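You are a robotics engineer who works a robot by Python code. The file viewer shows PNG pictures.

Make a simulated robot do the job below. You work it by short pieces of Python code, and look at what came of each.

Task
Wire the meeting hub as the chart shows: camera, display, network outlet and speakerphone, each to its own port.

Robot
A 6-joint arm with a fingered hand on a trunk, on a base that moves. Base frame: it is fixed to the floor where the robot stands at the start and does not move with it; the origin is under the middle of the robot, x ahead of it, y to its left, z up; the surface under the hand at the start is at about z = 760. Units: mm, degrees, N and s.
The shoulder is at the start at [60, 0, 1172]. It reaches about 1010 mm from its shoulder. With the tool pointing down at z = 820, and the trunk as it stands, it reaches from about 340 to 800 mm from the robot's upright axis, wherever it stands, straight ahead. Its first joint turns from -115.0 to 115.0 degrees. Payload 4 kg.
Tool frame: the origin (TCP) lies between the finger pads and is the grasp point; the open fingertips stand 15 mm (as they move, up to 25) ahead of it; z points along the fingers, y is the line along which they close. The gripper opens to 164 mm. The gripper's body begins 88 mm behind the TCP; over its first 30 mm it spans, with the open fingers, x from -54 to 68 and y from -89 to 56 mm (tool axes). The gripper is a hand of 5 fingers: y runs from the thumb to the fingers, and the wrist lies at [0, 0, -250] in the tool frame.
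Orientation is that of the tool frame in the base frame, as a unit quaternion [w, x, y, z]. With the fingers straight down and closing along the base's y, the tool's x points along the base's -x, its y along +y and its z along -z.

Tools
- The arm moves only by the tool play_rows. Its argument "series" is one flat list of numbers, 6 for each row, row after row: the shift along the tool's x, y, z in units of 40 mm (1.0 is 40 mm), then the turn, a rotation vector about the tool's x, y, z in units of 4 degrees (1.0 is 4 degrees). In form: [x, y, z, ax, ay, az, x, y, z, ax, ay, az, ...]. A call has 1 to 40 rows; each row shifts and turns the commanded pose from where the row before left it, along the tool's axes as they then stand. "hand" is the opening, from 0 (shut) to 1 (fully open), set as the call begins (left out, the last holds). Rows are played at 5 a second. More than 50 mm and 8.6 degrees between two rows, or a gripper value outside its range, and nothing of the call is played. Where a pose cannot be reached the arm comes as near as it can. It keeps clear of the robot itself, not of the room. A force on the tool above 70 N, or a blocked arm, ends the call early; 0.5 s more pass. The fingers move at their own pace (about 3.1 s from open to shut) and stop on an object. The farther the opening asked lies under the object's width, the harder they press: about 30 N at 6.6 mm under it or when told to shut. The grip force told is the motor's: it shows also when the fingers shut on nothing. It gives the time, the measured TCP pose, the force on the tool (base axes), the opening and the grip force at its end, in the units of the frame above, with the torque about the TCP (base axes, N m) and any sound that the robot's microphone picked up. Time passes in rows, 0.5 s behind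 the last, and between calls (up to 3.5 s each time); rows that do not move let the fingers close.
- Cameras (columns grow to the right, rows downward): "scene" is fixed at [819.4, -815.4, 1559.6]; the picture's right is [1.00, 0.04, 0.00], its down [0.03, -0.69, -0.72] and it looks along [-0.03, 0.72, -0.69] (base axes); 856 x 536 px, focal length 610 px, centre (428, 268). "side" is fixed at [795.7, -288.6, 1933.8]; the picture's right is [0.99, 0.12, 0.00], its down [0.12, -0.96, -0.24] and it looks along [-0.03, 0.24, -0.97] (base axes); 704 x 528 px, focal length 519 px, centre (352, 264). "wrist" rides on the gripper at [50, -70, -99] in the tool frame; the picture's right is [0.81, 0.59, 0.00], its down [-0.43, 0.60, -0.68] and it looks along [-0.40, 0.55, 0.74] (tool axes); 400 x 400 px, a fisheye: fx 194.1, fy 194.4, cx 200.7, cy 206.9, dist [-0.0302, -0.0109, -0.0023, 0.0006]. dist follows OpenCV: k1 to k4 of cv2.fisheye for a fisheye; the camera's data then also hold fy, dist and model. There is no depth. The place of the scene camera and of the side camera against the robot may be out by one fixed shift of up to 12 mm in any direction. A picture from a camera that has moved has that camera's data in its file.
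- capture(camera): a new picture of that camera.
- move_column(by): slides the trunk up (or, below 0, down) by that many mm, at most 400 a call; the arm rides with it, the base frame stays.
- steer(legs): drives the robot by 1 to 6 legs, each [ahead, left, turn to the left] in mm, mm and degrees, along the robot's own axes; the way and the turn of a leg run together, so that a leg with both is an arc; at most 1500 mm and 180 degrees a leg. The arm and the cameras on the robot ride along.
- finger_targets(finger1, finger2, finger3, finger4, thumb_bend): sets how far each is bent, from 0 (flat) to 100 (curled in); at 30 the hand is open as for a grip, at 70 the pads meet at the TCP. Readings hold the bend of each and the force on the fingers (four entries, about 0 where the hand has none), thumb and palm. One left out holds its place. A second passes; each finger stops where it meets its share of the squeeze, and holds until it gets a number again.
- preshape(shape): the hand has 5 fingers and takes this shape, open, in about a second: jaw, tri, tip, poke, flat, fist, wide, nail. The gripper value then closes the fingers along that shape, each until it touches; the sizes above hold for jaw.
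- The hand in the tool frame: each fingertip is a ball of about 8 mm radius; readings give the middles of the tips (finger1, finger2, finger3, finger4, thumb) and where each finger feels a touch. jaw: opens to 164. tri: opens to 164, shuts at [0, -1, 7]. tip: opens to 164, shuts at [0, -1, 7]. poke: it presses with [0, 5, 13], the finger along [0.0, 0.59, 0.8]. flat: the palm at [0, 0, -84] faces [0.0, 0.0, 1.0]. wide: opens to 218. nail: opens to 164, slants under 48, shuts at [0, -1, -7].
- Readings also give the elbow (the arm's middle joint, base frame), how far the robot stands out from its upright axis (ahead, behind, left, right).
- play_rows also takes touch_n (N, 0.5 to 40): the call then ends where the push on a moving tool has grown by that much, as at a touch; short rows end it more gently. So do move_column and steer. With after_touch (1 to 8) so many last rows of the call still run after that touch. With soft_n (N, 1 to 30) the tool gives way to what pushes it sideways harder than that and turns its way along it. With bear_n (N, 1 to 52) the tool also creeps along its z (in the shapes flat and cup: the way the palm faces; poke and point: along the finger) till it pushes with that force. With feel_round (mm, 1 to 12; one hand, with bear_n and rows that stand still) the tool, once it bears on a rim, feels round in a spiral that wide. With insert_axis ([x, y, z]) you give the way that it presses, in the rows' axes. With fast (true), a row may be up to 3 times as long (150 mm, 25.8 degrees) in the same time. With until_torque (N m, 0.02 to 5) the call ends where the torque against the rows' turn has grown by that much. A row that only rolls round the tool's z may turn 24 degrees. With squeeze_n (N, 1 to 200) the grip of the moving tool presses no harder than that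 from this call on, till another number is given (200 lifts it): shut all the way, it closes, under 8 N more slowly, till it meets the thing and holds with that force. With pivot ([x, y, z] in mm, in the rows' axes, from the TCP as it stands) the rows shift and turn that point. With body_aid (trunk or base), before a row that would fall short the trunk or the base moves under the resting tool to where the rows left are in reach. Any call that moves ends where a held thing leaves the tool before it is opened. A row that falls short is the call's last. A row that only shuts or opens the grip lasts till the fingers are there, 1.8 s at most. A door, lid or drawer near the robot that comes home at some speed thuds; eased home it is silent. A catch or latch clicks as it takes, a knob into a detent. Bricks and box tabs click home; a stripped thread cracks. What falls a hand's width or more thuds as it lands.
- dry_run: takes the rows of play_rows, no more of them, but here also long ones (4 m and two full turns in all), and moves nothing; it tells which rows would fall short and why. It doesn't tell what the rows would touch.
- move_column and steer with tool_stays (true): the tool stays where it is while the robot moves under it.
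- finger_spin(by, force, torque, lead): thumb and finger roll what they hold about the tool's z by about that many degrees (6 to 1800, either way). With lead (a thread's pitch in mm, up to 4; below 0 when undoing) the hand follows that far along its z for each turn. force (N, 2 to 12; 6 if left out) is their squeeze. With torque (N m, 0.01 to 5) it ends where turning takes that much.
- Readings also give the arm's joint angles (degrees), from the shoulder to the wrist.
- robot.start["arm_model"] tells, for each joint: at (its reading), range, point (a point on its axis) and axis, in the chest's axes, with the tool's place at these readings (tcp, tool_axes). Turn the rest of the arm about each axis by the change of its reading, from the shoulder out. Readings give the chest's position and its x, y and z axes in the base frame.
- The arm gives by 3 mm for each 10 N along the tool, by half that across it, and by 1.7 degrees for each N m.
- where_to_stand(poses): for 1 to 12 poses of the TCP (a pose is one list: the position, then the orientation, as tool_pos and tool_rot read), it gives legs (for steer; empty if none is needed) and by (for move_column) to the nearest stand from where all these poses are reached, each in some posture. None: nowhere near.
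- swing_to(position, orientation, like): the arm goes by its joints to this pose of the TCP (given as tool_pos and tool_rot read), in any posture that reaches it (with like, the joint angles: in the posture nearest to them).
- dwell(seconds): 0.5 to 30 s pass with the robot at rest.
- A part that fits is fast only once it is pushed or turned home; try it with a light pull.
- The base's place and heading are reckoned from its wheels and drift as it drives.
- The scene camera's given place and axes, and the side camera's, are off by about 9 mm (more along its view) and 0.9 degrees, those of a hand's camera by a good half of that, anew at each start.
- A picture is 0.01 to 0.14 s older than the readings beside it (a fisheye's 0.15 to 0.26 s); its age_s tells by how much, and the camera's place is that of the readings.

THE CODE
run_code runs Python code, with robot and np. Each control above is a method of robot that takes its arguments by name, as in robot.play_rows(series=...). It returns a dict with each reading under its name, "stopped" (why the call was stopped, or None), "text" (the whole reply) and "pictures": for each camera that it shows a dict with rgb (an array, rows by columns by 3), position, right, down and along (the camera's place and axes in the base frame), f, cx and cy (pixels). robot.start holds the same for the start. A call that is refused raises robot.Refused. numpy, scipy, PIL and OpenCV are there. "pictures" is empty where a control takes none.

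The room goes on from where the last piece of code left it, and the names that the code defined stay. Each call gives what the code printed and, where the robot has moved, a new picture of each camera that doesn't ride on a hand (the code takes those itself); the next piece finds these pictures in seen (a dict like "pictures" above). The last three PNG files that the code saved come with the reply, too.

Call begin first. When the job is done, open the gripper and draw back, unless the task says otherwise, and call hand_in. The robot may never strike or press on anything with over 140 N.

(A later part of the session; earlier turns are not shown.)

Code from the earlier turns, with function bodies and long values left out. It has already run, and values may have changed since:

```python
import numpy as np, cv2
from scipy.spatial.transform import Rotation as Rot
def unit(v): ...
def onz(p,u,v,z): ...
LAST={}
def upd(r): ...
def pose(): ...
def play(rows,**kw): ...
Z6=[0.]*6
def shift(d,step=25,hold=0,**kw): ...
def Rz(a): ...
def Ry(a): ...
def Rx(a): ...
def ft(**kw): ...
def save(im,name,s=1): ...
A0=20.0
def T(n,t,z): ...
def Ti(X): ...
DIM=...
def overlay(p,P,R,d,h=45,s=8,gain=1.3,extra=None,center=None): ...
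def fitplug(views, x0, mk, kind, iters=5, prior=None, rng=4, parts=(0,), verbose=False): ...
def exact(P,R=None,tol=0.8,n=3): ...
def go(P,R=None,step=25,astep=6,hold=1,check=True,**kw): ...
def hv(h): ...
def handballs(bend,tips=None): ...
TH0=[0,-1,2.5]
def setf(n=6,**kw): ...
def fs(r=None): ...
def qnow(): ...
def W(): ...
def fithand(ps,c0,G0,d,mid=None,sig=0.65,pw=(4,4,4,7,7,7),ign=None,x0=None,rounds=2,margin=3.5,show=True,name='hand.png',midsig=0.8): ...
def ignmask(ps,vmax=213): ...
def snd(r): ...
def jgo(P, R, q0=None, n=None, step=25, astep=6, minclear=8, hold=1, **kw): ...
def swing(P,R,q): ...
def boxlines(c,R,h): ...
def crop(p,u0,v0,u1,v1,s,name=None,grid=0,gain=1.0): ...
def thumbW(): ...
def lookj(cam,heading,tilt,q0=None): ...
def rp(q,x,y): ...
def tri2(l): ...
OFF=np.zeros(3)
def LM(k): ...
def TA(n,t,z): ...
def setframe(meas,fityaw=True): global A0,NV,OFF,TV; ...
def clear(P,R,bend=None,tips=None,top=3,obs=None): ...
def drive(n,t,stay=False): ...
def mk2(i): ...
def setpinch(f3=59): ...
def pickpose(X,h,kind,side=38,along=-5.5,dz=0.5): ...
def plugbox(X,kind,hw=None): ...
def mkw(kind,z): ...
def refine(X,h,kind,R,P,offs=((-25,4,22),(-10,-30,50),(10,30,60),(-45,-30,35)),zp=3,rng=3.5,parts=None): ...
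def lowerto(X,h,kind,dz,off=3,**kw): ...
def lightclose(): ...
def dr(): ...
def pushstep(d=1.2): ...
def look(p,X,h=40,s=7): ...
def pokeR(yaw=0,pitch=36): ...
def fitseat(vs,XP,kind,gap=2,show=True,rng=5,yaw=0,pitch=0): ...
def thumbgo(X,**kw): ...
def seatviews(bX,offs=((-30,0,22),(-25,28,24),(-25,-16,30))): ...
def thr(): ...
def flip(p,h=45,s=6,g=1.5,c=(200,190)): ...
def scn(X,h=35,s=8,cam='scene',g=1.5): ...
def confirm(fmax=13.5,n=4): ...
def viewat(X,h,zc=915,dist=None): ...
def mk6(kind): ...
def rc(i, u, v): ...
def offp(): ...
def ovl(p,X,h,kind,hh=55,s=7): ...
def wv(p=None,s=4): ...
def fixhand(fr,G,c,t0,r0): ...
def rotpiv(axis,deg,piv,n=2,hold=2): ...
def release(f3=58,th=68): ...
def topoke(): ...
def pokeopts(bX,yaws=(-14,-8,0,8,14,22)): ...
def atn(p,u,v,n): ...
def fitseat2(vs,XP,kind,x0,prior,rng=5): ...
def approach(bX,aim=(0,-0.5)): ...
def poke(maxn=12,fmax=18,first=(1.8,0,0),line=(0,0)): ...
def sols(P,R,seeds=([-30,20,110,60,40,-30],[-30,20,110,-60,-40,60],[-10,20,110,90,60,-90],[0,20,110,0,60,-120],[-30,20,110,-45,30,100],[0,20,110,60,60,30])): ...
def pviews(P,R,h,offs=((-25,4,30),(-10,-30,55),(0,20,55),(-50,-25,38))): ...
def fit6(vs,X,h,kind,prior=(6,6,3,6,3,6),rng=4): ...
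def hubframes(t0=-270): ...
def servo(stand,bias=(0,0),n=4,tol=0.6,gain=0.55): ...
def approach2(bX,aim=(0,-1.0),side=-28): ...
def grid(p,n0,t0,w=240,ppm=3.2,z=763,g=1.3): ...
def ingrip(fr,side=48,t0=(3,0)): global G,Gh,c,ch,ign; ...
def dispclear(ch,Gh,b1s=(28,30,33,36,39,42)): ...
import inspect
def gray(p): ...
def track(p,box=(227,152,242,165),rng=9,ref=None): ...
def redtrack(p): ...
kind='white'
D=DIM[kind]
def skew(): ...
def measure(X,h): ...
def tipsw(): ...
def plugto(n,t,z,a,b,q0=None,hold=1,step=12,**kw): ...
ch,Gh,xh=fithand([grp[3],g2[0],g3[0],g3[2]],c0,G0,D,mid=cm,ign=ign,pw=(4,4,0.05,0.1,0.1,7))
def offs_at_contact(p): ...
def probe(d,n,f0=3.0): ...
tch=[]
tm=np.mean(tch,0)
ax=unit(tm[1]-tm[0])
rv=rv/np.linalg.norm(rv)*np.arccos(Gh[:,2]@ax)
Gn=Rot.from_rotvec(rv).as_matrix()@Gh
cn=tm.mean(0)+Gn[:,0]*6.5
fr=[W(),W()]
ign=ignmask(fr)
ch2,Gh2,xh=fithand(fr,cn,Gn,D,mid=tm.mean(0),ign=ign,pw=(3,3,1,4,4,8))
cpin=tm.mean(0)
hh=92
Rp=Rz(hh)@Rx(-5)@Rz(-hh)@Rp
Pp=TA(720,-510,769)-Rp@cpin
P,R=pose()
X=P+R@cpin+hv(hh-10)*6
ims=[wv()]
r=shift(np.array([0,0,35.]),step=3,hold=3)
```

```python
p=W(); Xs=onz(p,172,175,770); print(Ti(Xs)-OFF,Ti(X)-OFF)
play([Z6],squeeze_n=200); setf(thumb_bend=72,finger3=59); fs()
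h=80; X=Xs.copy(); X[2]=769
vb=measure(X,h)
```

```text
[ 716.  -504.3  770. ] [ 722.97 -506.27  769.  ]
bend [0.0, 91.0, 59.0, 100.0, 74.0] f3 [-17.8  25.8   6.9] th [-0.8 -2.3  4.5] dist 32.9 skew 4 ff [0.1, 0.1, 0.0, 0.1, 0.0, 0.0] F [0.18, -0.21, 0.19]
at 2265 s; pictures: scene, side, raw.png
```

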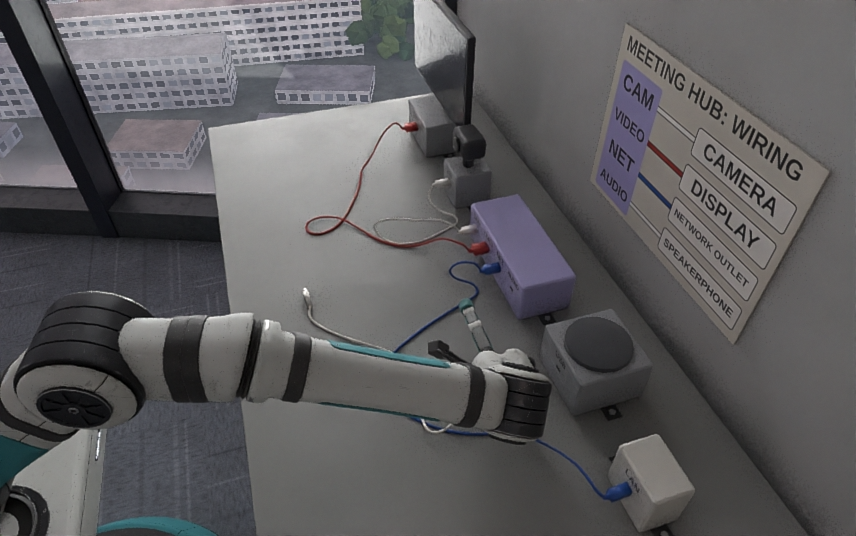

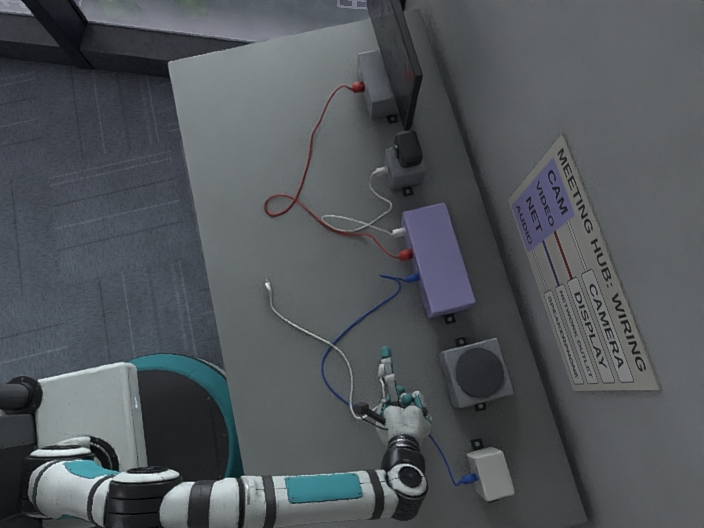

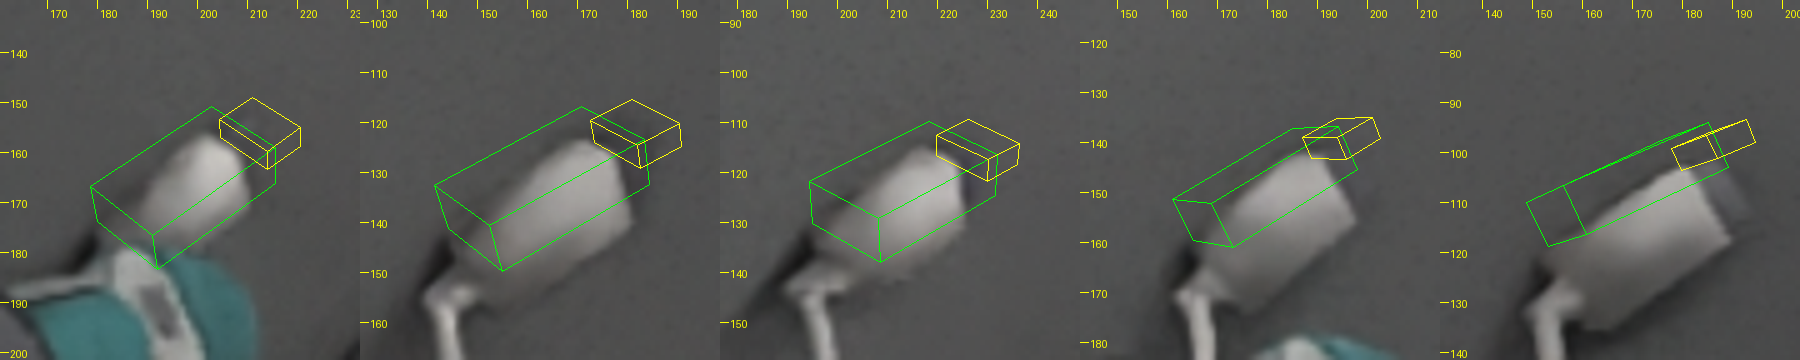

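```python
def mkF(x,p): return np.array(x[:3]),Rz(x[3])@Ry(x[4])@Rx(x[5]),DIM['white']
xf=fitplug(vb,[*(X-hv(h+90)*6-hv(h)*3)[:2],765.5,88,0,0],mkF,'white',prior=[5,5,1,6,2,3],rng=4,iters=7,parts=(0,),verbose=True); print(xf,Ti(xf[:3])-OFF)
save(np.hstack([overlay(q,*mkF(xf,0),h=32,s=6,gain=1.2) for q in vb]),'fit.png')
P,R=pose(); go(P+[0,0,110]+T(-40,30,0),R,step=15)
r=upd(robot.preshape(shape='jaw')); play([Z6]*3,hand=1.0)
r=upd(robot.preshape(shape='nail')); play([Z6]*4)
ims=[]
for hd in (None,0.3,0.16,0.1):
    if hd is not None: play([Z6]*8,hand=hd)
    print(hd,LAST['grip_width'],LAST['shape'],LAST.get('bend'),LAST['fingertips']); ims.append(W()['rgb'])
save(np.hstack(ims),'w.png')
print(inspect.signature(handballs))
```

```text
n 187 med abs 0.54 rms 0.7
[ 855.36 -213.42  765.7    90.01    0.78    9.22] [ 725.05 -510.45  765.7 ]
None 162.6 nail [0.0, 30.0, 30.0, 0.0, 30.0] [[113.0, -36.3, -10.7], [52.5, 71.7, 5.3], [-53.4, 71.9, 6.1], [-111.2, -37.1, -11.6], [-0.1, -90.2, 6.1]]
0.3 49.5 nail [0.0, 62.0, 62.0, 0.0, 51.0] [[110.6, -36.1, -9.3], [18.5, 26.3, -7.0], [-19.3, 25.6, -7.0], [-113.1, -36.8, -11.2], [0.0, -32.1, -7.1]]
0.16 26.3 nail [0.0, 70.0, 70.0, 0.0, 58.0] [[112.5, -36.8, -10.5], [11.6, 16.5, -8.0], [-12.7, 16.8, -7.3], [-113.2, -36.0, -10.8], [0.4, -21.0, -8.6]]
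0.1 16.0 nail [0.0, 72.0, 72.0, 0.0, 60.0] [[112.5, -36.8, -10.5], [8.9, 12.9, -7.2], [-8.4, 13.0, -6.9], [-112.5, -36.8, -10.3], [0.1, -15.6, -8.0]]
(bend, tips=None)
at 2281 s; pictures: scene, side, fit.png, w.png
```

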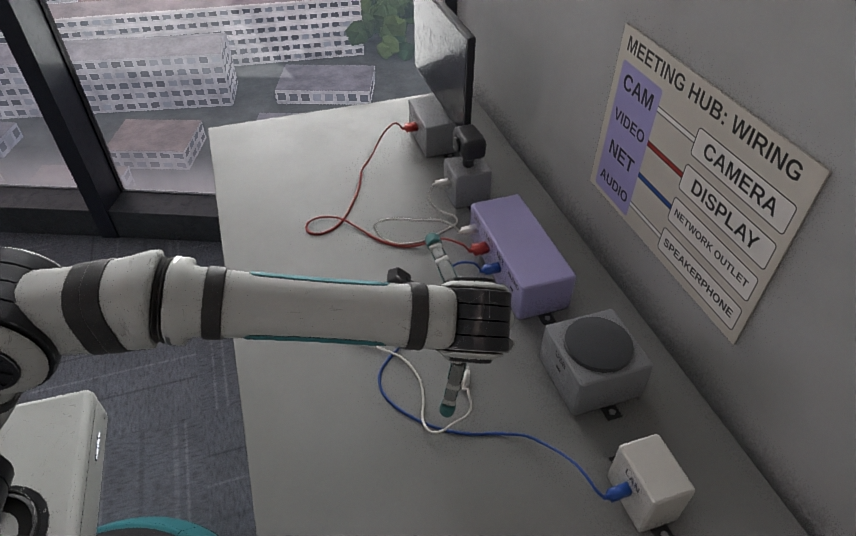

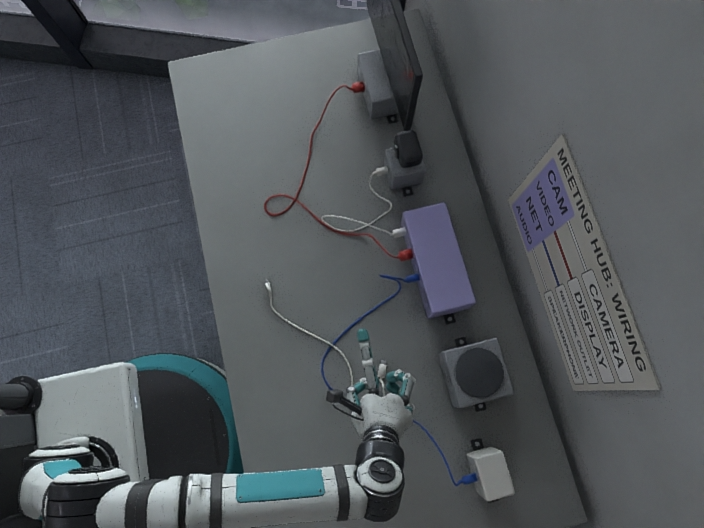

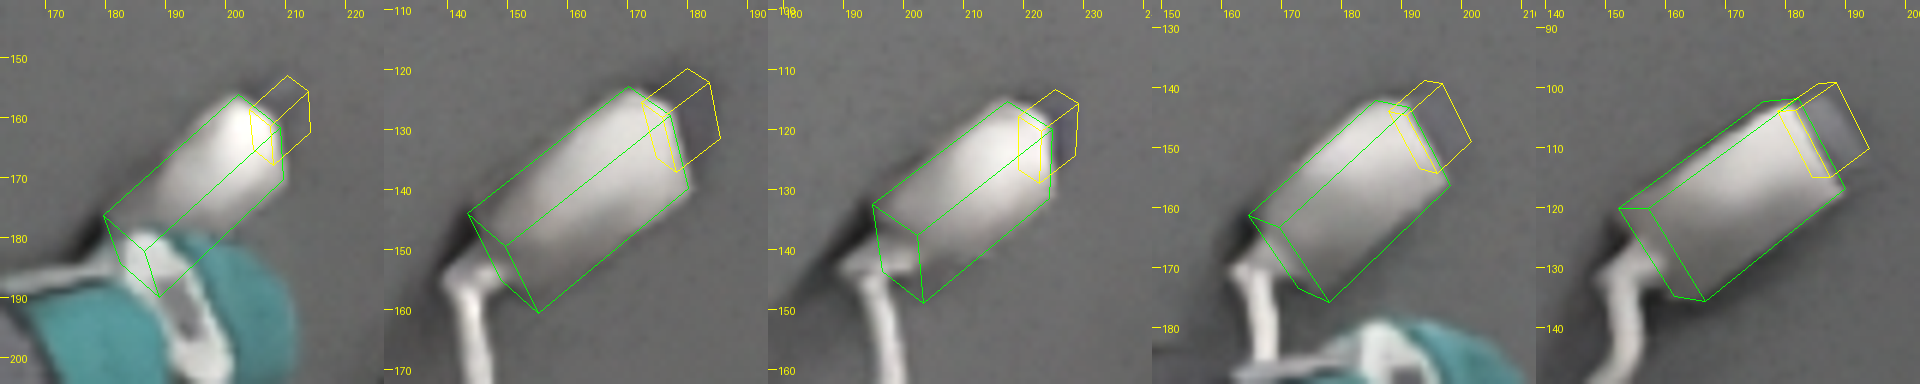

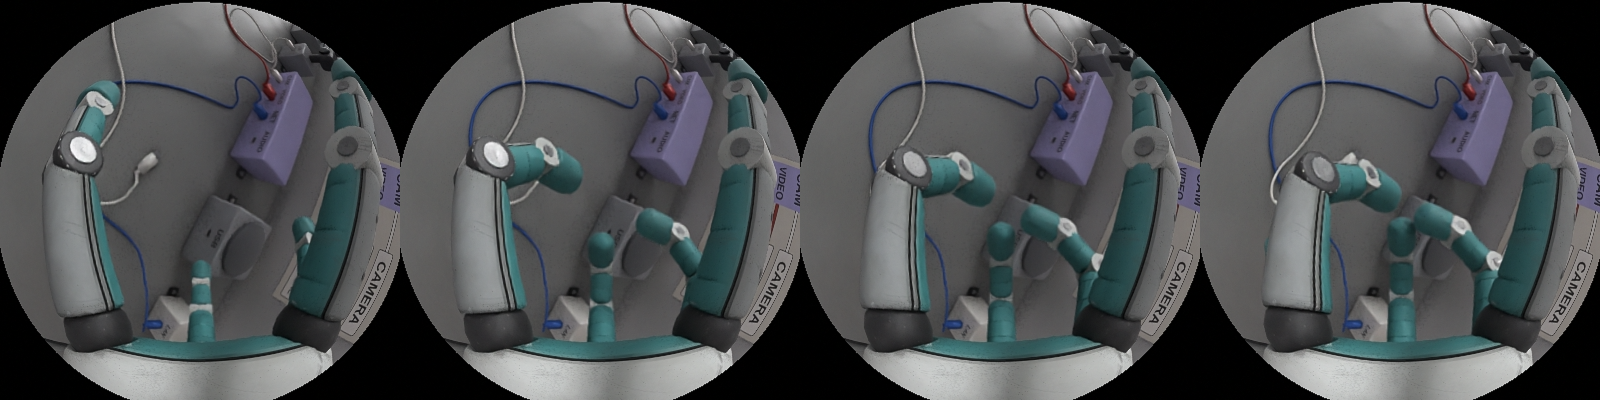

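```python
play([Z6]*8,hand=0.55); print(LAST['bend'],LAST['fingertips'])
setf(finger4=100); print(LAST['shape'],LAST['bend'],LAST['fingertips'])
ims=[W()['rgb']]
for kw in (dict(finger2=62,finger3=62,thumb_bend=51),dict(finger2=70,finger3=70,thumb_bend=58)):
    setf(**kw); print(kw,LAST['bend'],LAST['fingertips'],LAST['finger forces']); ims.append(W()['rgb'])
save(np.hstack(ims),'w.png')
for b in handballs([0,70,70,100,58]): print(b[2],np.round(b[0]),b[1],end='; ')
```

```text
[0.0, 48.0, 48.0, 0.0, 48.0] [[112.5, -36.8, -10.5], [31.4, 42.8, 6.2], [-31.2, 43.1, 6.4], [-112.5, -36.8, -10.3], [0.1, -53.7, 6.9]]
fingers [0.0, 48.0, 48.0, 100.0, 48.0] [[112.5, -36.8, -10.5], [31.4, 42.8, 6.2], [-31.2, 43.1, 6.4], [19.4, 7.3, -47.1], [0.1, -53.7, 6.9]]
{'finger2': 62, 'finger3': 62, 'thumb_bend': 51} [0.0, 62.0, 62.0, 100.0, 51.0] [[112.5, -36.8, -10.5], [13.4, 20.5, 7.1], [-14.9, 19.7, 7.5], [19.4, 7.3, -47.1], [-0.9, -47.1, 6.4]] [0.0, 0.0, 0.0, 0.0, 0.0, 0.0]
{'finger2': 70, 'finger3': 70, 'thumb_bend': 58} [0.0, 69.0, 69.0, 100.0, 57.0] [[112.5, -36.8, -10.5], [7.8, 6.4, 6.8], [-6.2, 7.4, 7.5], [19.4, 7.3, -47.1], [0.1, -34.5, 7.4]] [0.0, 0.0, 0.0, 0.1, 0.0, 0.0]
f1prox [ 43. -14. -90.] 11.0; f1prox [ 54. -18. -80.] 10.835; f1prox [ 66. -21. -70.] 10.67; f1prox [ 78. -25. -59.] 10.5; f1mid [ 78. -25. -59.] 10.5; f1mid [ 85. -27. -52.] 10.17; f1mid [ 91. -30. -45.] 9.84; f1mid [ 98. -32. -38.] 9.5; f1tip [ 98. -32. -38.] 9.5; f1tip [103. -33. -30.] 9.005; f1tip [108. -35. -22.] 8.51; f1tip [113. -37. -13.] 8.0; f2prox [ 26.  36. -90.] 11.0; f2prox [ 28.  38. -74.] 10.835; f2prox [ 29.  40. -59.] 10.67; f2prox [ 30.  41. -42.] 10.5; f2mid [ 30.  41. -42.] 10.5; f2mid [ 26.  36. -34.] 10.17; f2mid [ 22.  30. -26.] 9.84; f2mid [ 17.  24. -17.] 9.5; f2tip [ 17.  24. -17.] 9.5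; f2tip [ 13.  18. -10.] 9.005; f2tip [ 9. 13. -3.] 8.51; f2tip [5. 7. 4.] 8.0; f3prox [-26.  36. -90.] 11.0; f3prox [-28.  38. -74.] 10.835; f3prox [-29.  40. -59.] 10.67; f3prox [-30.  41. -42.] 10.5; f3mid [-30.  41. -42.] 10.5; f3mid [-26.  36. -34.] 10.17; f3mid [-22.  30. -26.] 9.84; f3mid [-17.  24. -17.] 9.5; f3tip [-17.  24. -17.] 9.5; f3tip [-13.  18. -10.] 9.005; f3tip [-9. 13. -3.] 8.51; f3tip [-5.  7.  4.] 8.0; f4prox [-43. -14. -90.] 11.0; f4prox [-38. -12. -75.] 10.835; f4prox [-34. -11. -60.] 10.67; f4prox [-29. -10. -44.] 10.5; f4mid [-29. -10. -44.] 10.5; f4mid [-19.  -6. -43.] 10.17; f4mid [ -9.  -3. -42.] 9.84; f4mid [  1.   0. -41.] 9.5; f4tip [  1.   0. -41.] 9.5; f4tip [  7.   2. -43.] 9.005; f4tip [ 14.   4. -44.] 8.51; f4tip [ 20.   6. -46.] 8.0; f5prox [  0. -45. -90.] 11.0; f5prox [  0. -50. -75.] 10.835; f5prox [  0. -56. -60.] 10.67; f5prox [  0. -61. -45.] 10.5; f5mid [  0. -61. -45.] 10.5; f5mid [  0. -57. -36.] 10.17; f5mid [  0. -52. -27.] 9.84; f5mid [  0. -47. -18.] 9.5; f5tip [  0. -47. -18.] 9.5; f5tip [  0. -43. -10.] 9.005; f5tip [  0. -38.  -1.] 8.51; f5tip [  0. -33.   7.] 8.0; body [ 46.   0. -96.] 10; body [  46.    0. -118.] 10; body [  35.    0. -150.] 10; body [  32.    0. -200.] 10; body [  45.    0. -250.] 10; body [ 43.  16. -96.] 10; body [  43.   16. -118.] 10; body [  33.   12. -150.] 10; body [  30.   11. -200.] 10; body [  42.   15. -250.] 10; body [ 35.  30. -96.] 10; body [  35.   30. -118.] 10; body [  27.   22. -150.] 10; body [  25.   21. -200.] 10; body [  34.   29. -250.] 10; body [ 23.  40. -96.] 10; body [  23.   40. -118.] 10; body [  18.   30. -150.] 10; body [  16.   28. -200.] 10; body [  23.   39. -250.] 10; body [  8.  45. -96.] 10; body [   8.   45. -118.] 10; body [   6.   34. -150.] 10; body [   6.   32.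 -200.] 10; body [   8.   44. -250.] 10; body [ -8.  45. -96.] 10; body [  -8.   45. -118.] 10; body [  -6.   34. -150.] 10; body [  -6.   32. -200.] 10; body [  -8.   44. -250.] 10; body [-23.  40. -96.] 10; body [ -23.   40. -118.] 10; body [ -17.   30. -150.] 10; body [ -16.   28. -200.] 10; body [ -22.   39. -250.] 10; body [-35.  30. -96.] 10; body [ -35.   30. -118.] 10; body [ -27.   22. -150.] 10; body [ -25.   21. -200.] 10; body [ -34.   29. -250.] 10; body [-43.  16. -96.] 10; body [ -43.   16. -118.] 10; body [ -33.   12. -150.] 10; body [ -30.   11. -200.] 10; body [ -42.   15. -250.] 10; body [-46.   0. -96.] 10; body [ -46.    0. -118.] 10; body [ -35.    0. -150.] 10; body [ -32.    0. -200.] 10; body [ -45.    0. -250.] 10; body [-43. -16. -96.] 10; body [ -43.  -16. -118.] 10; body [ -33.  -12. -150.] 10; body [ -30.  -11. -200.] 10; body [ -42.  -15. -250.] 10; body [-35. -30. -96.] 10; body [ -35.  -30. -118.] 10; body [ -27.  -22. -150.] 10; body [ -25.  -21. -200.] 10; body [ -34.  -29. -250.] 10; body [-23. -40. -96.] 10; body [ -23.  -40. -118.] 10; body [ -18.  -30. -150.] 10; body [ -16.  -28. -200.] 10; body [ -23.  -39. -250.] 10; body [ -8. -45. -96.] 10; body [  -8.  -45. -118.] 10; body [  -6.  -34. -150.] 10; body [  -6.  -32. -200.] 10; body [  -8.  -44. -250.] 10; body [  8. -45. -96.] 10; body [   8.  -45. -118.] 10; body [   6.  -34. -150.] 10; body [   6.  -32. -200.] 10; body [   8.  -44. -250.] 10; body [ 23. -40. -96.] 10; body [  23.  -40. -118.] 10; body [  18.  -30. -150.] 10; body [  16.  -28. -200.] 10; body [  23.  -39. -250.] 10; body [ 35. -30. -96.] 10; body [  35.  -30. -118.] 10; body [  27.  -22. -150.] 10; body [  25.  -21. -200.] 10; body [  34.  -29. -250.] 10; body [ 43. -16. -96.] 10; body [  43.  -16. -118.] 10; body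 [  33.  -12. -150.] 10; body [  30.  -11. -200.] 10; body [  42.  -15. -250.] 10; cam [  52.  -73. -106.] 20; cam [  45.  -62. -135.] 12;
at 2294 s; pictures: scene, side, w.png
```

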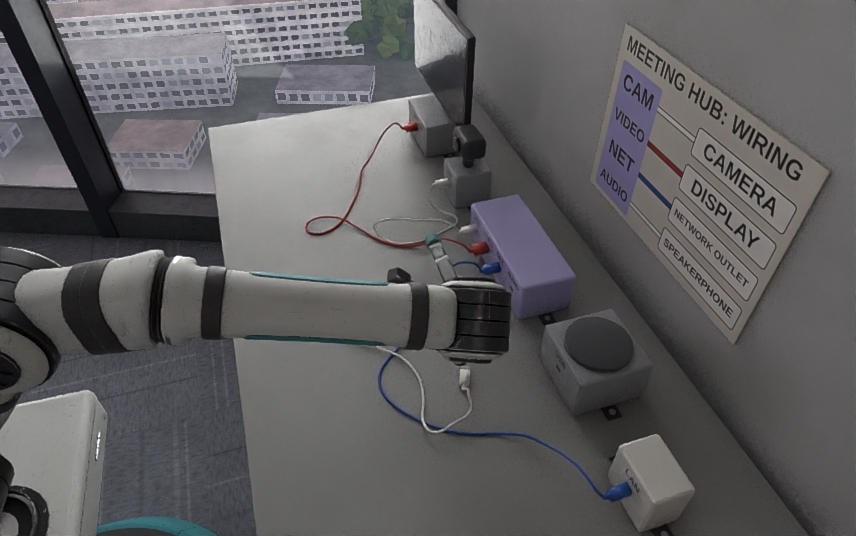

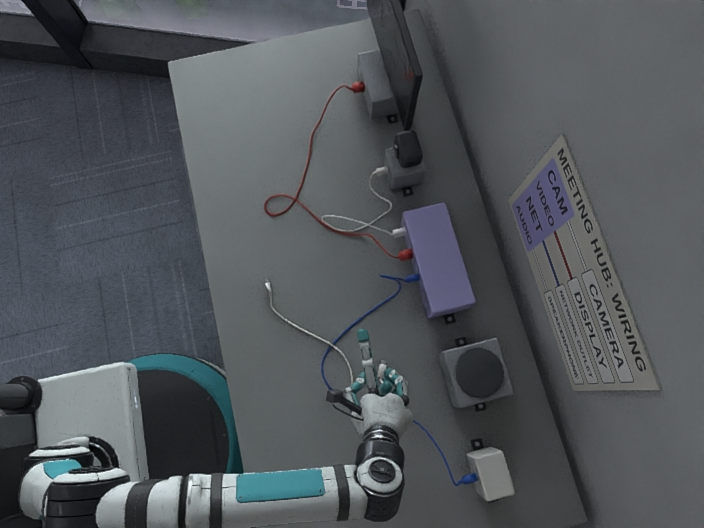

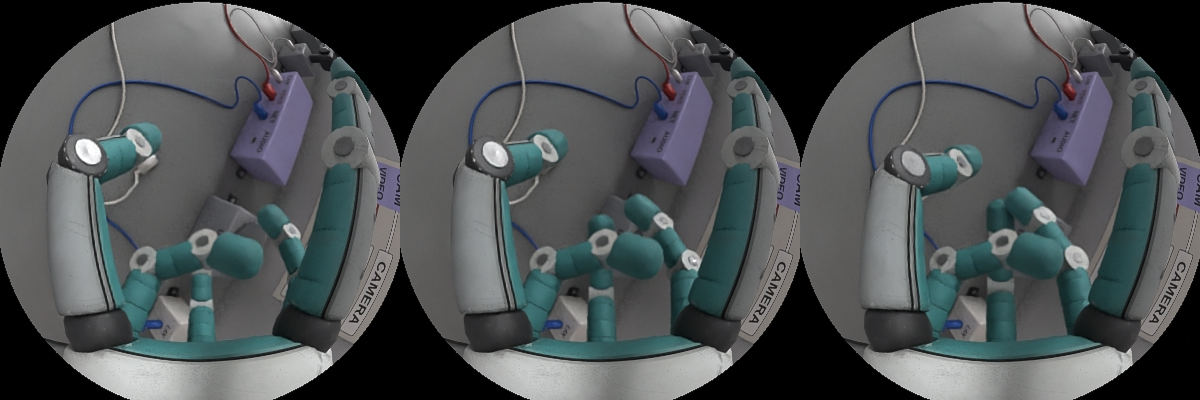

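```python
r=upd(robot.preshape(shape='jaw')); play([Z6]*3,hand=1.0); setpinch(56)
DIM['wf']=dict(DIM['white']); DIM['wf']['H']=16.0
XF=np.r_[xf[:2],770.0]; h=xf[3]
def pickF(X,h,side=42,along=-4.5,roll=4):
    P,R=pickpose(X,h,'wf',side=side,along=along,dz=0); cc=np.array(TH0,float); W_=P+R@cc
    R2=Rz(h)@Rx(roll)@Rz(-h)@R; return W_-R2@cc,R2
b=[0,90,61,100,74]
for side in (36,42,50):
    P,R=pickF(XF,h,side); print(side,'pick',clear(P,R,top=3),sols(P,R))
    for nm in ('spk','AUDIO'):
        P,R=pickF(LM(nm)+T(-14,0,4),A0,side); print('   ',nm,clear(P,R,b,None,top=5),sols(P,R))
print(qnow())
```

```text
[0.0, 90.0, 56.0, 100.0, 73.0] [[112.0, -36.3, -9.7], [-7.8, -12.8, -27.1], [-21.3, 30.1, 5.9], [21.2, 6.8, -52.4], [-0.1, -2.3, 2.6]]
36 pick [('table', 'f5tip', 0.3), ('table', 'f3tip', 3.2), ('table', 'f5mid', 4.3)] [([4.0, 28.0, 96.0, 47.0, 43.0, -44.0], 38), ([4.0, 28.0, 96.0, -133.0, -43.0, 136.0], 31)]
    spk [('spk', 'f5tip', 10.6), ('spk', 'f3tip', 12.9), ('spk', 'f2mid', 13.2), ('spk', 'f2prox', 13.9), ('spk', 'f2tip', 21.0)] [([-8.0, 38.0, 75.0, -27.0, 36.0, 86.0], 45), ([-8.0, 38.0, 75.0, 153.0, -36.0, -94.0], 11)]
    AUDIO [('NETplug', 'f5mid', -6.0), ('NETplug', 'f5tip', -0.3), ('hub', 'f1tip', 3.1), ('NETplug', 'f5prox', 8.8), ('hub', 'f5tip', 10.6)] [([-23.0, 46.0, 61.0, 148.0, -48.0, -79.0], 16), ([-23.0, 46.0, 61.0, -32.0, 48.0, 101.0], 33)]
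42 pick [('table', 'f5tip', 0.3), ('table', 'f5mid', 2.3), ('table', 'f3tip', 2.7)] [([6.0, 29.0, 98.0, 57.0, 44.0, -52.0], 37), ([6.0, 29.0, 98.0, -123.0, -44.0, 128.0], 37)]
    spk [('spk', 'f5tip', 10.7), ('spk', 'f3tip', 13.0), ('spk', 'f2mid', 17.9), ('spk', 'f2prox', 18.5), ('spk', 'f2tip', 24.0)] [([-8.0, 36.0, 81.0, 144.0, -28.0, -83.0], 20), ([-8.0, 36.0, 81.0, -36.0, 28.0, 97.0], 53)]
    AUDIO [('NETplug', 'f5mid', -6.2), ('NETplug', 'f5tip', -0.5), ('NETplug', 'f5prox', 8.3), ('hub', 'f1tip', 9.8), ('hub', 'f5tip', 10.7)] [([-24.0, 43.0, 68.0, 139.0, -41.0, -69.0], 25), ([-24.0, 43.0, 68.0, -41.0, 41.0, 111.0], 40)]
50 pick [('table', 'f5mid', -0.3), ('table', 'f5tip', -0.3), ('table', 'f3tip', 1.9)] [([9.0, 30.0, 100.0, 69.0, 48.0, -62.0], 33), ([9.0, 30.0, 100.0, -111.0, -48.0, 118.0], 33)]
    spk [('spk', 'f5tip', 10.8), ('spk', 'f3tip', 13.2), ('spk', 'f2mid', 24.1), ('spk', 'f2prox', 24.8), ('spk', 'f5mid', 27.6)] [([-8.0, 34.0, 88.0, 120.0, -20.0, -57.0], 44), ([-8.0, 34.0, 88.0, -60.0, 20.0, 123.0], 49)]
    AUDIO [('NETplug', 'f5mid', -6.0), ('NETplug', 'f5tip', -0.6), ('NETplug', 'f5prox', 8.4), ('hub', 'f5tip', 10.8), ('hub', 'f3tip', 13.2)] [([-24.0, 41.0, 76.0, 122.0, -35.0, -50.0], 42), ([-24.0, 41.0, 76.0, -58.0, 35.0, 130.0], 42)]
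[ 9.9 28.3 74.1 42.  74.  -8.3]
at 2312 s; pictures: scene, side
```

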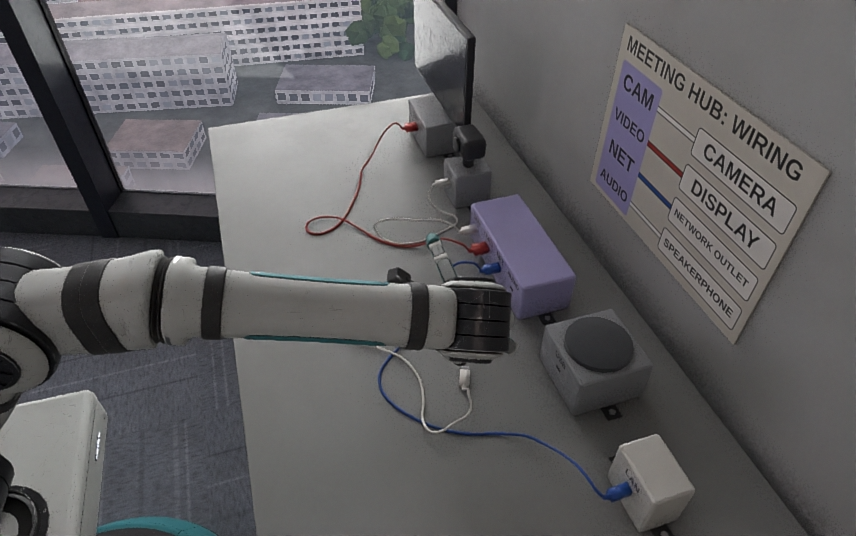

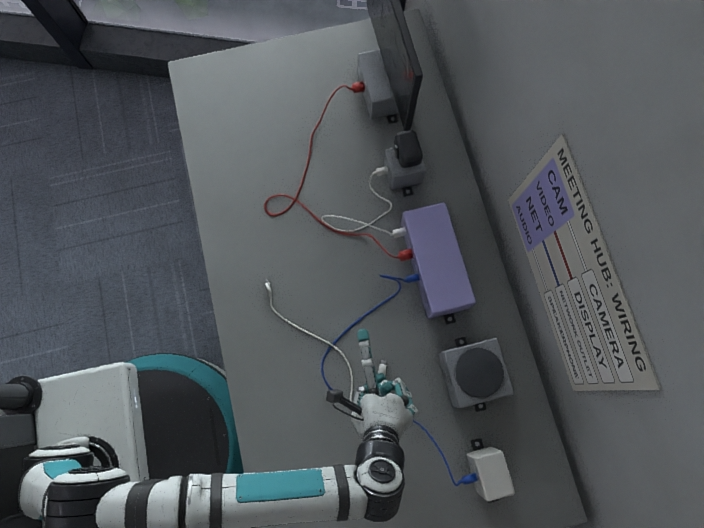

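```python
P,R=pickF(XF,h,42,along=-2.5); L=hv(h+90)
jgo(P+L*4+[0,0,60],R,q0=np.array([6,21,99,53,45,-48.]),hold=1)
play([Z6],squeeze_n=30)
go(P+L*4+[0,0,22],R,step=10,check=False); exact(P+L*4+[0,0,15],R,tol=1.0); play([Z6]*3)
p=W(); im0=overlay(p,*mkF(xf,0),h=45,s=6,gain=1.3)
e=P+L*4-pose()[0]; e[2]-=3
r=shift(e,step=1.0,touch_n=1.5,hold=2); X=np.r_[xf[:2],765.4]; print(r['stopped'],tipsw()); fs()
p=W(); save(np.hstack([im0,overlay(p,*mkF(xf,0),h=45,s=6,gain=1.3)]),'o.png')
```

```text
stopped in row 18: the force on the tool changed by as much as was asked; the commanded pose now lies on the row's line, as far along as the tool got [array([ -6.3, -18.7,   6.4]), array([-1.7, 19.6,  4.9])]
bend [0.0, 90.0, 56.0, 100.0, 72.0] f3 [-21.3  30.1   5.9] th [ 0.2 -1.7  1.7] dist 38.6 skew 6 ff [0.0, 0.0, 0.0, 0.0, 0.1, 0.0] F [-0.3, -0.7, 0.2]
at 2323 s; pictures: scene, side, o.png
```

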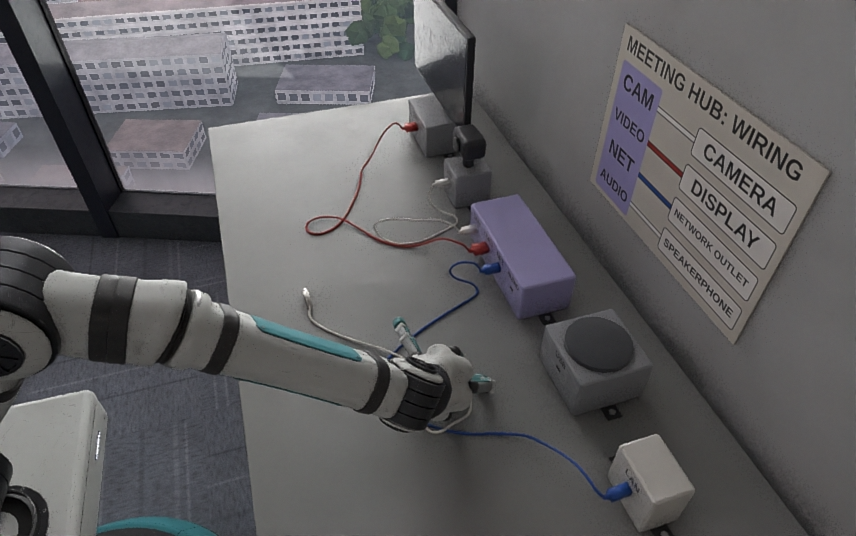

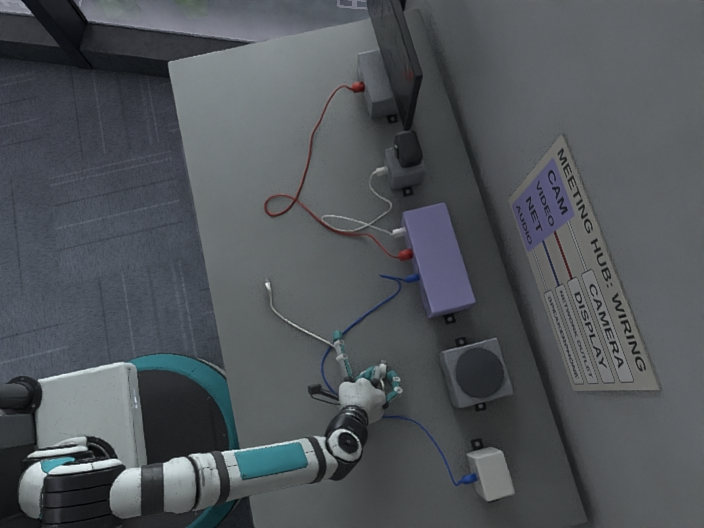

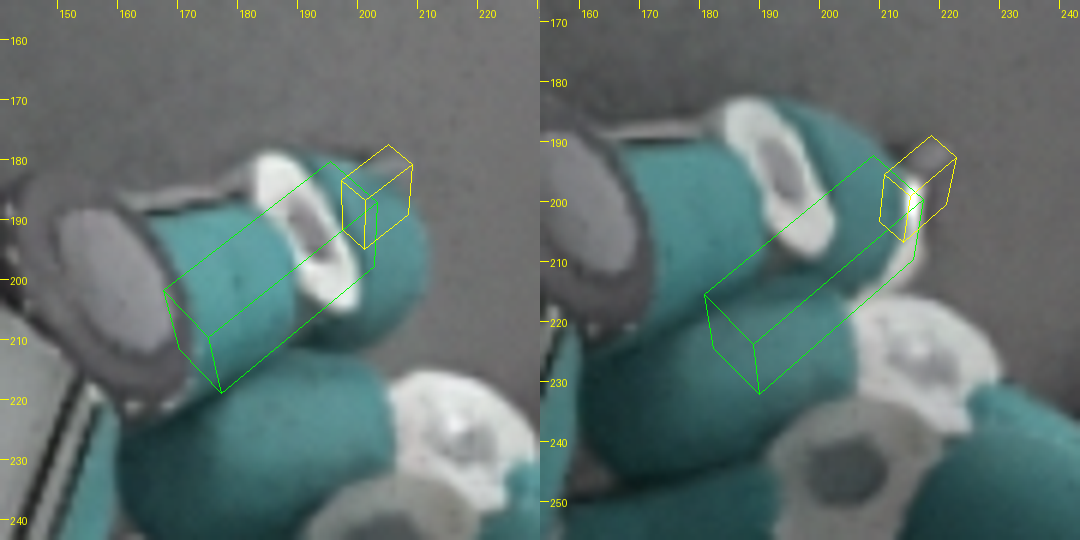

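```python
r=shift(-L*5.0-hv(h)*4+[0,0,0.5],step=1.0,hold=2); print(tipsw()); fs()
r=shift(np.array([0,0,-3.]),step=0.5,touch_n=1.5,hold=2); print(r['stopped'],tipsw()); fs()
ims=[wv()]
for b3 in (58.5,60,61.5,63):
    r=ft(finger3=b3); fs(); print(tipsw())
    if LAST['finger forces'][2]>1.5 and LAST['finger forces'][4]>1: break
ims.append(wv()); print(LAST.get('touch'))
save(np.hstack(ims),'w.png')
```

```text
[array([-11.4, -21.5,   8.1]), array([-6. , 17.7,  5.3])]
bend [0.0, 90.0, 56.0, 100.0, 73.0] f3 [-21.3  30.1   5.9] th [ 0.5 -2.9  3. ] dist 39.7 skew 4 ff [0.0, 0.1, 0.0, 0.0, 0.1, 0.0] F [-0.31, 0.05, 0.23]
stopped in row 8: the force on the tool changed by as much as was asked; the commanded pose now lies on the row's line, as far along as the tool got [array([ -9.1, -23.2,   4.9]), array([-7.5, 14.8,  5. ])]
bend [0.0, 90.0, 56.0, 100.0, 73.0] f3 [-19.9  30.4   6.4] th [ 0.  -1.1 -0.9] dist 38.0 skew 11 ff [0.0, 0.0, 2.1, 0.0, 0.1, 0.1] F [0.06, -0.45, 2.1]
bend [0.0, 90.0, 58.0, 100.0, 74.0] f3 [-20.4  26.7   5.5] th [0.5 0.3 1.2] dist 33.9 skew 7 ff [0.1, 0.0, 3.3, 0.1, 0.1, 0.0] F [0.33, 0.07, 3.06]
[array([-10.5, -19.8,   3.8]), array([-5. , 13.7,  4.6])]
bend [0.0, 90.0, 59.0, 100.0, 76.0] f3 [-21.   23.3   4.9] th [ 0.4  0.9 -2.2] dist 31.8 skew 13 ff [0.1, 0.0, 5.7, 0.0, 0.3, 0.0] F [-0.32, 0.15, 3.71]
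[array([-12.4, -17.2,   2.8]), array([-7.3, 13.8,  7.8])]
bend [0.0, 90.0, 59.0, 100.0, 86.0] f3 [-20.8  24.9   5. ] th [0.6 1.7 2.7] dist 31.6 skew 4 ff [0.0, 0.1, 7.3, 0.0, 0.9, 0.0] F [0.37, 0.31, 4.77]
[array([-11.8, -18.9,   4.1]), array([-3.9, 11.7,  5.1])]
bend [0.0, 90.0, 62.0, 100.0, 73.0] f3 [-15.7  19.6   6.1] th [-0.2 -4.1  3.9] dist 28.4 skew 4 ff [0.0, 0.1, 8.8, 0.1, 3.7, 0.0] F [0.38, 1.4, 5.09]
[array([ -8.8, -11.9,   5.6]), array([-5. , 16.1,  3.4])]
[None, None, [-16.6, 14.0, 12.4], None, [-3.6, 0.4, 4.8]]
at 2334 s; pictures: scene, side, w.png
```

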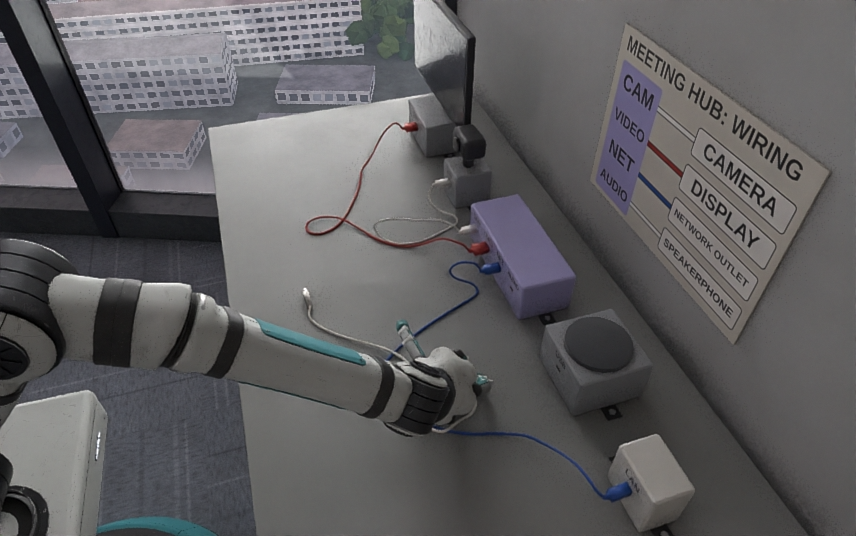

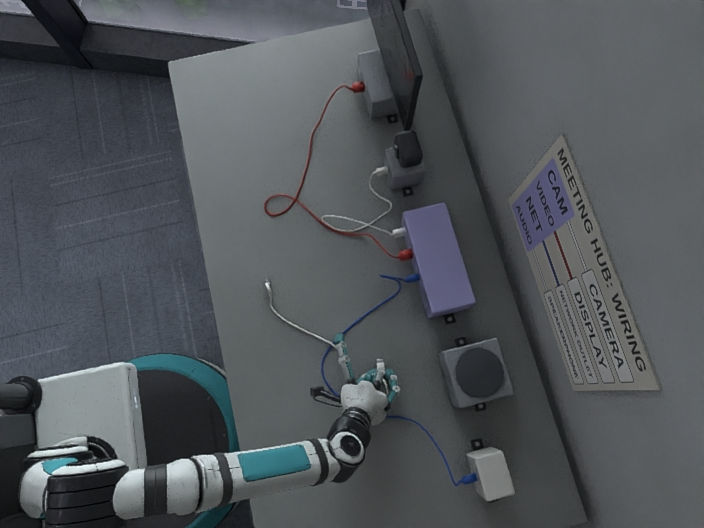

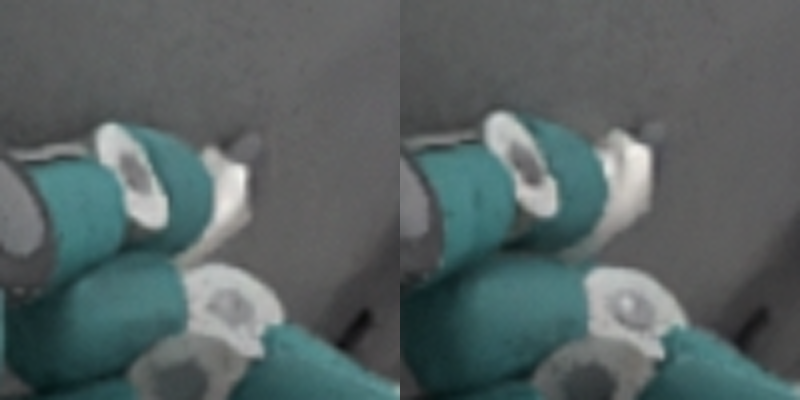

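```python
ims=[]
r=shift(np.array([0,0,1.0]),step=0.5,hold=2); fs(); print(tipsw())
for b3 in (66,69,71):
    r=ft(finger3=b3); fs(); play([Z6]*2); fs(); print(tipsw(),LAST.get('touch')); ims.append(wv())
    if min(LAST['finger forces'][2],LAST['finger forces'][4])>8.5 or skew()<0 or LAST['finger forces'][4]<0.5: break
save(np.hstack(ims),'w.png')
```

```text
bend [0.0, 90.0, 61.0, 100.0, 80.0] f3 [-17.1  19.1   8.3] th [0.4 1.  2.4] dist 25.9 skew 13 ff [0.1, 0.0, 14.4, 0.0, 10.9, 0.0] F [-0.09, 0.38, 5.6]
[array([ -8.3, -13. ,   5. ]), array([-4.1, 12.2,  9.2])]
bend [0.0, 90.0, 60.0, 100.0, 72.0] f3 [-8.2 22.5 11.6] th [ 0.2 -1.1  0.6] dist 27.4 skew 24 ff [0.0, 0.0, 6.0, 0.1, 5.5, 0.1] F [0.42, 0.09, 3.07]
bend [0.0, 90.0, 60.0, 100.0, 72.0] f3 [-7.  24.6 12.2] th [ 0.2 -1.1  0.6] dist 29.1 skew 23 ff [0.1, 0.1, 5.2, 0.1, 5.2, 0.1] F [-0.39, -0.77, 1.81]
[array([  2.8, -12.9,   5. ]), array([-6. , 14.9,  4.9])] [None, None, [-6.3, 18.1, 11.0], None, [-4.2, 1.8, 7.6]]
bend [0.0, 90.0, 61.0, 100.0, 72.0] f3 [-9.  21.4 12.2] th [ 0.  -2.3  1.9] dist 27.4 skew 22 ff [0.1, 0.1, 9.7, 0.0, 9.1, 0.0] F [0.62, 0.05, 3.0]
bend [0.0, 90.0, 61.0, 100.0, 72.0] f3 [-9.  21.4 12.2] th [ 0.  -2.3  1.9] dist 27.4 skew 22 ff [0.0, 0.1, 9.6, 0.0, 9.1, 0.0] F [0.45, -0.01, 3.57]
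[array([  0.6, -11.2,   4.1]), array([-5.5, 15.5,  4.8])] [None, None, [-8.4, 16.5, 11.3], None, [-3.1, 0.6, 9.1]]
at 2338 s; pictures: scene, side, w.png
```

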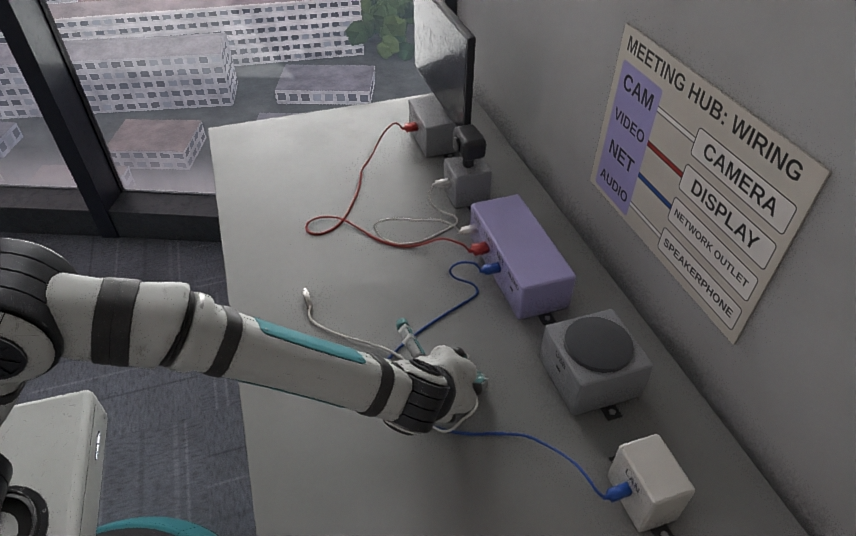

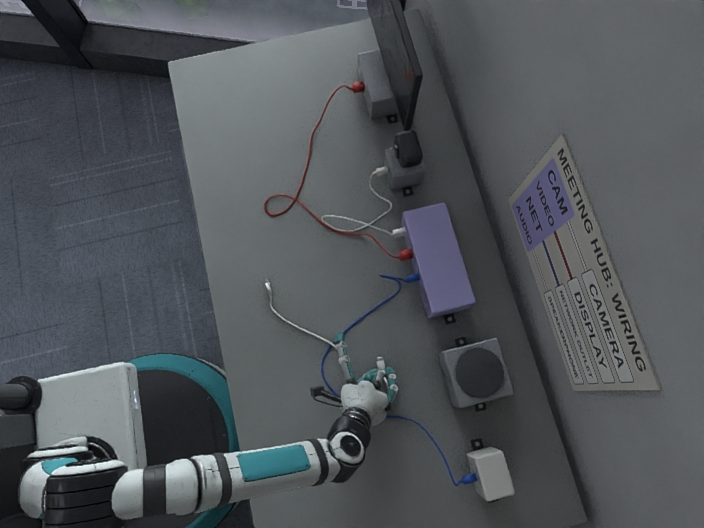

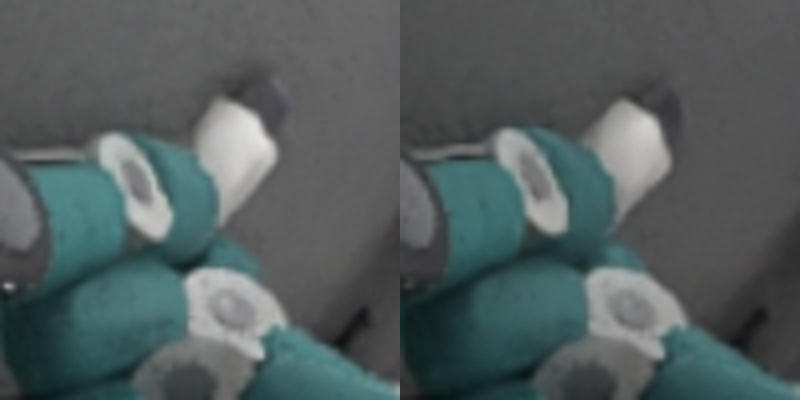

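```python
ims=[]
for dz in (5,15):
    r=shift(np.array([0,0,dz*1.0]),step=1.2,hold=3); fs(); print(LAST.get('touch')); ims.append(wv())
def touches(n=5):
    tch=[]
    for i in range(n):
        play([Z6]); tch.append([LAST['touch'][2],LAST['touch'][4]])
    return np.mean(tch,0)
if LAST['finger forces'][2]>3:
    tm=touches(); P,R=pose(); ax=unit(tm[1]-tm[0]); print(tm,np.linalg.norm(tm[1]-tm[0]),'axis world',(Rz(h).T@R@ax).round(2)); ims.append(wv())
save(np.hstack(ims),'w.png')
```

```text
bend [0.0, 90.0, 63.0, 100.0, 71.0] f3 [-8.  19.3 10.1] th [-0.2 -3.3  3.1] dist 24.9 skew 16 ff [0.0, 0.0, 7.8, 0.0, 7.7, 0.0] F [0.16, -0.11, 1.52]
[None, None, [-6.7, 14.1, 10.0], None, [-4.8, -1.5, 11.0]]
bend [0.0, 90.0, 64.0, 100.0, 70.0] f3 [-7.  18.4  9.6] th [-0.7 -5.1  3.8] dist 25.0 skew 13 ff [0.1, 0.0, 7.1, 0.1, 8.1, 0.0] F [-0.34, 0.1, 0.13]
[None, None, [-5.9, 12.8, 9.9], None, [-5.0, -4.0, 12.2]]
[[-5.94 11.82 10.32]
 [-5.18 -4.   12.34]] 15.966540013415553 axis world [-0.14  0.83 -0.54]
at 2344 s; pictures: scene, side, w.png
```

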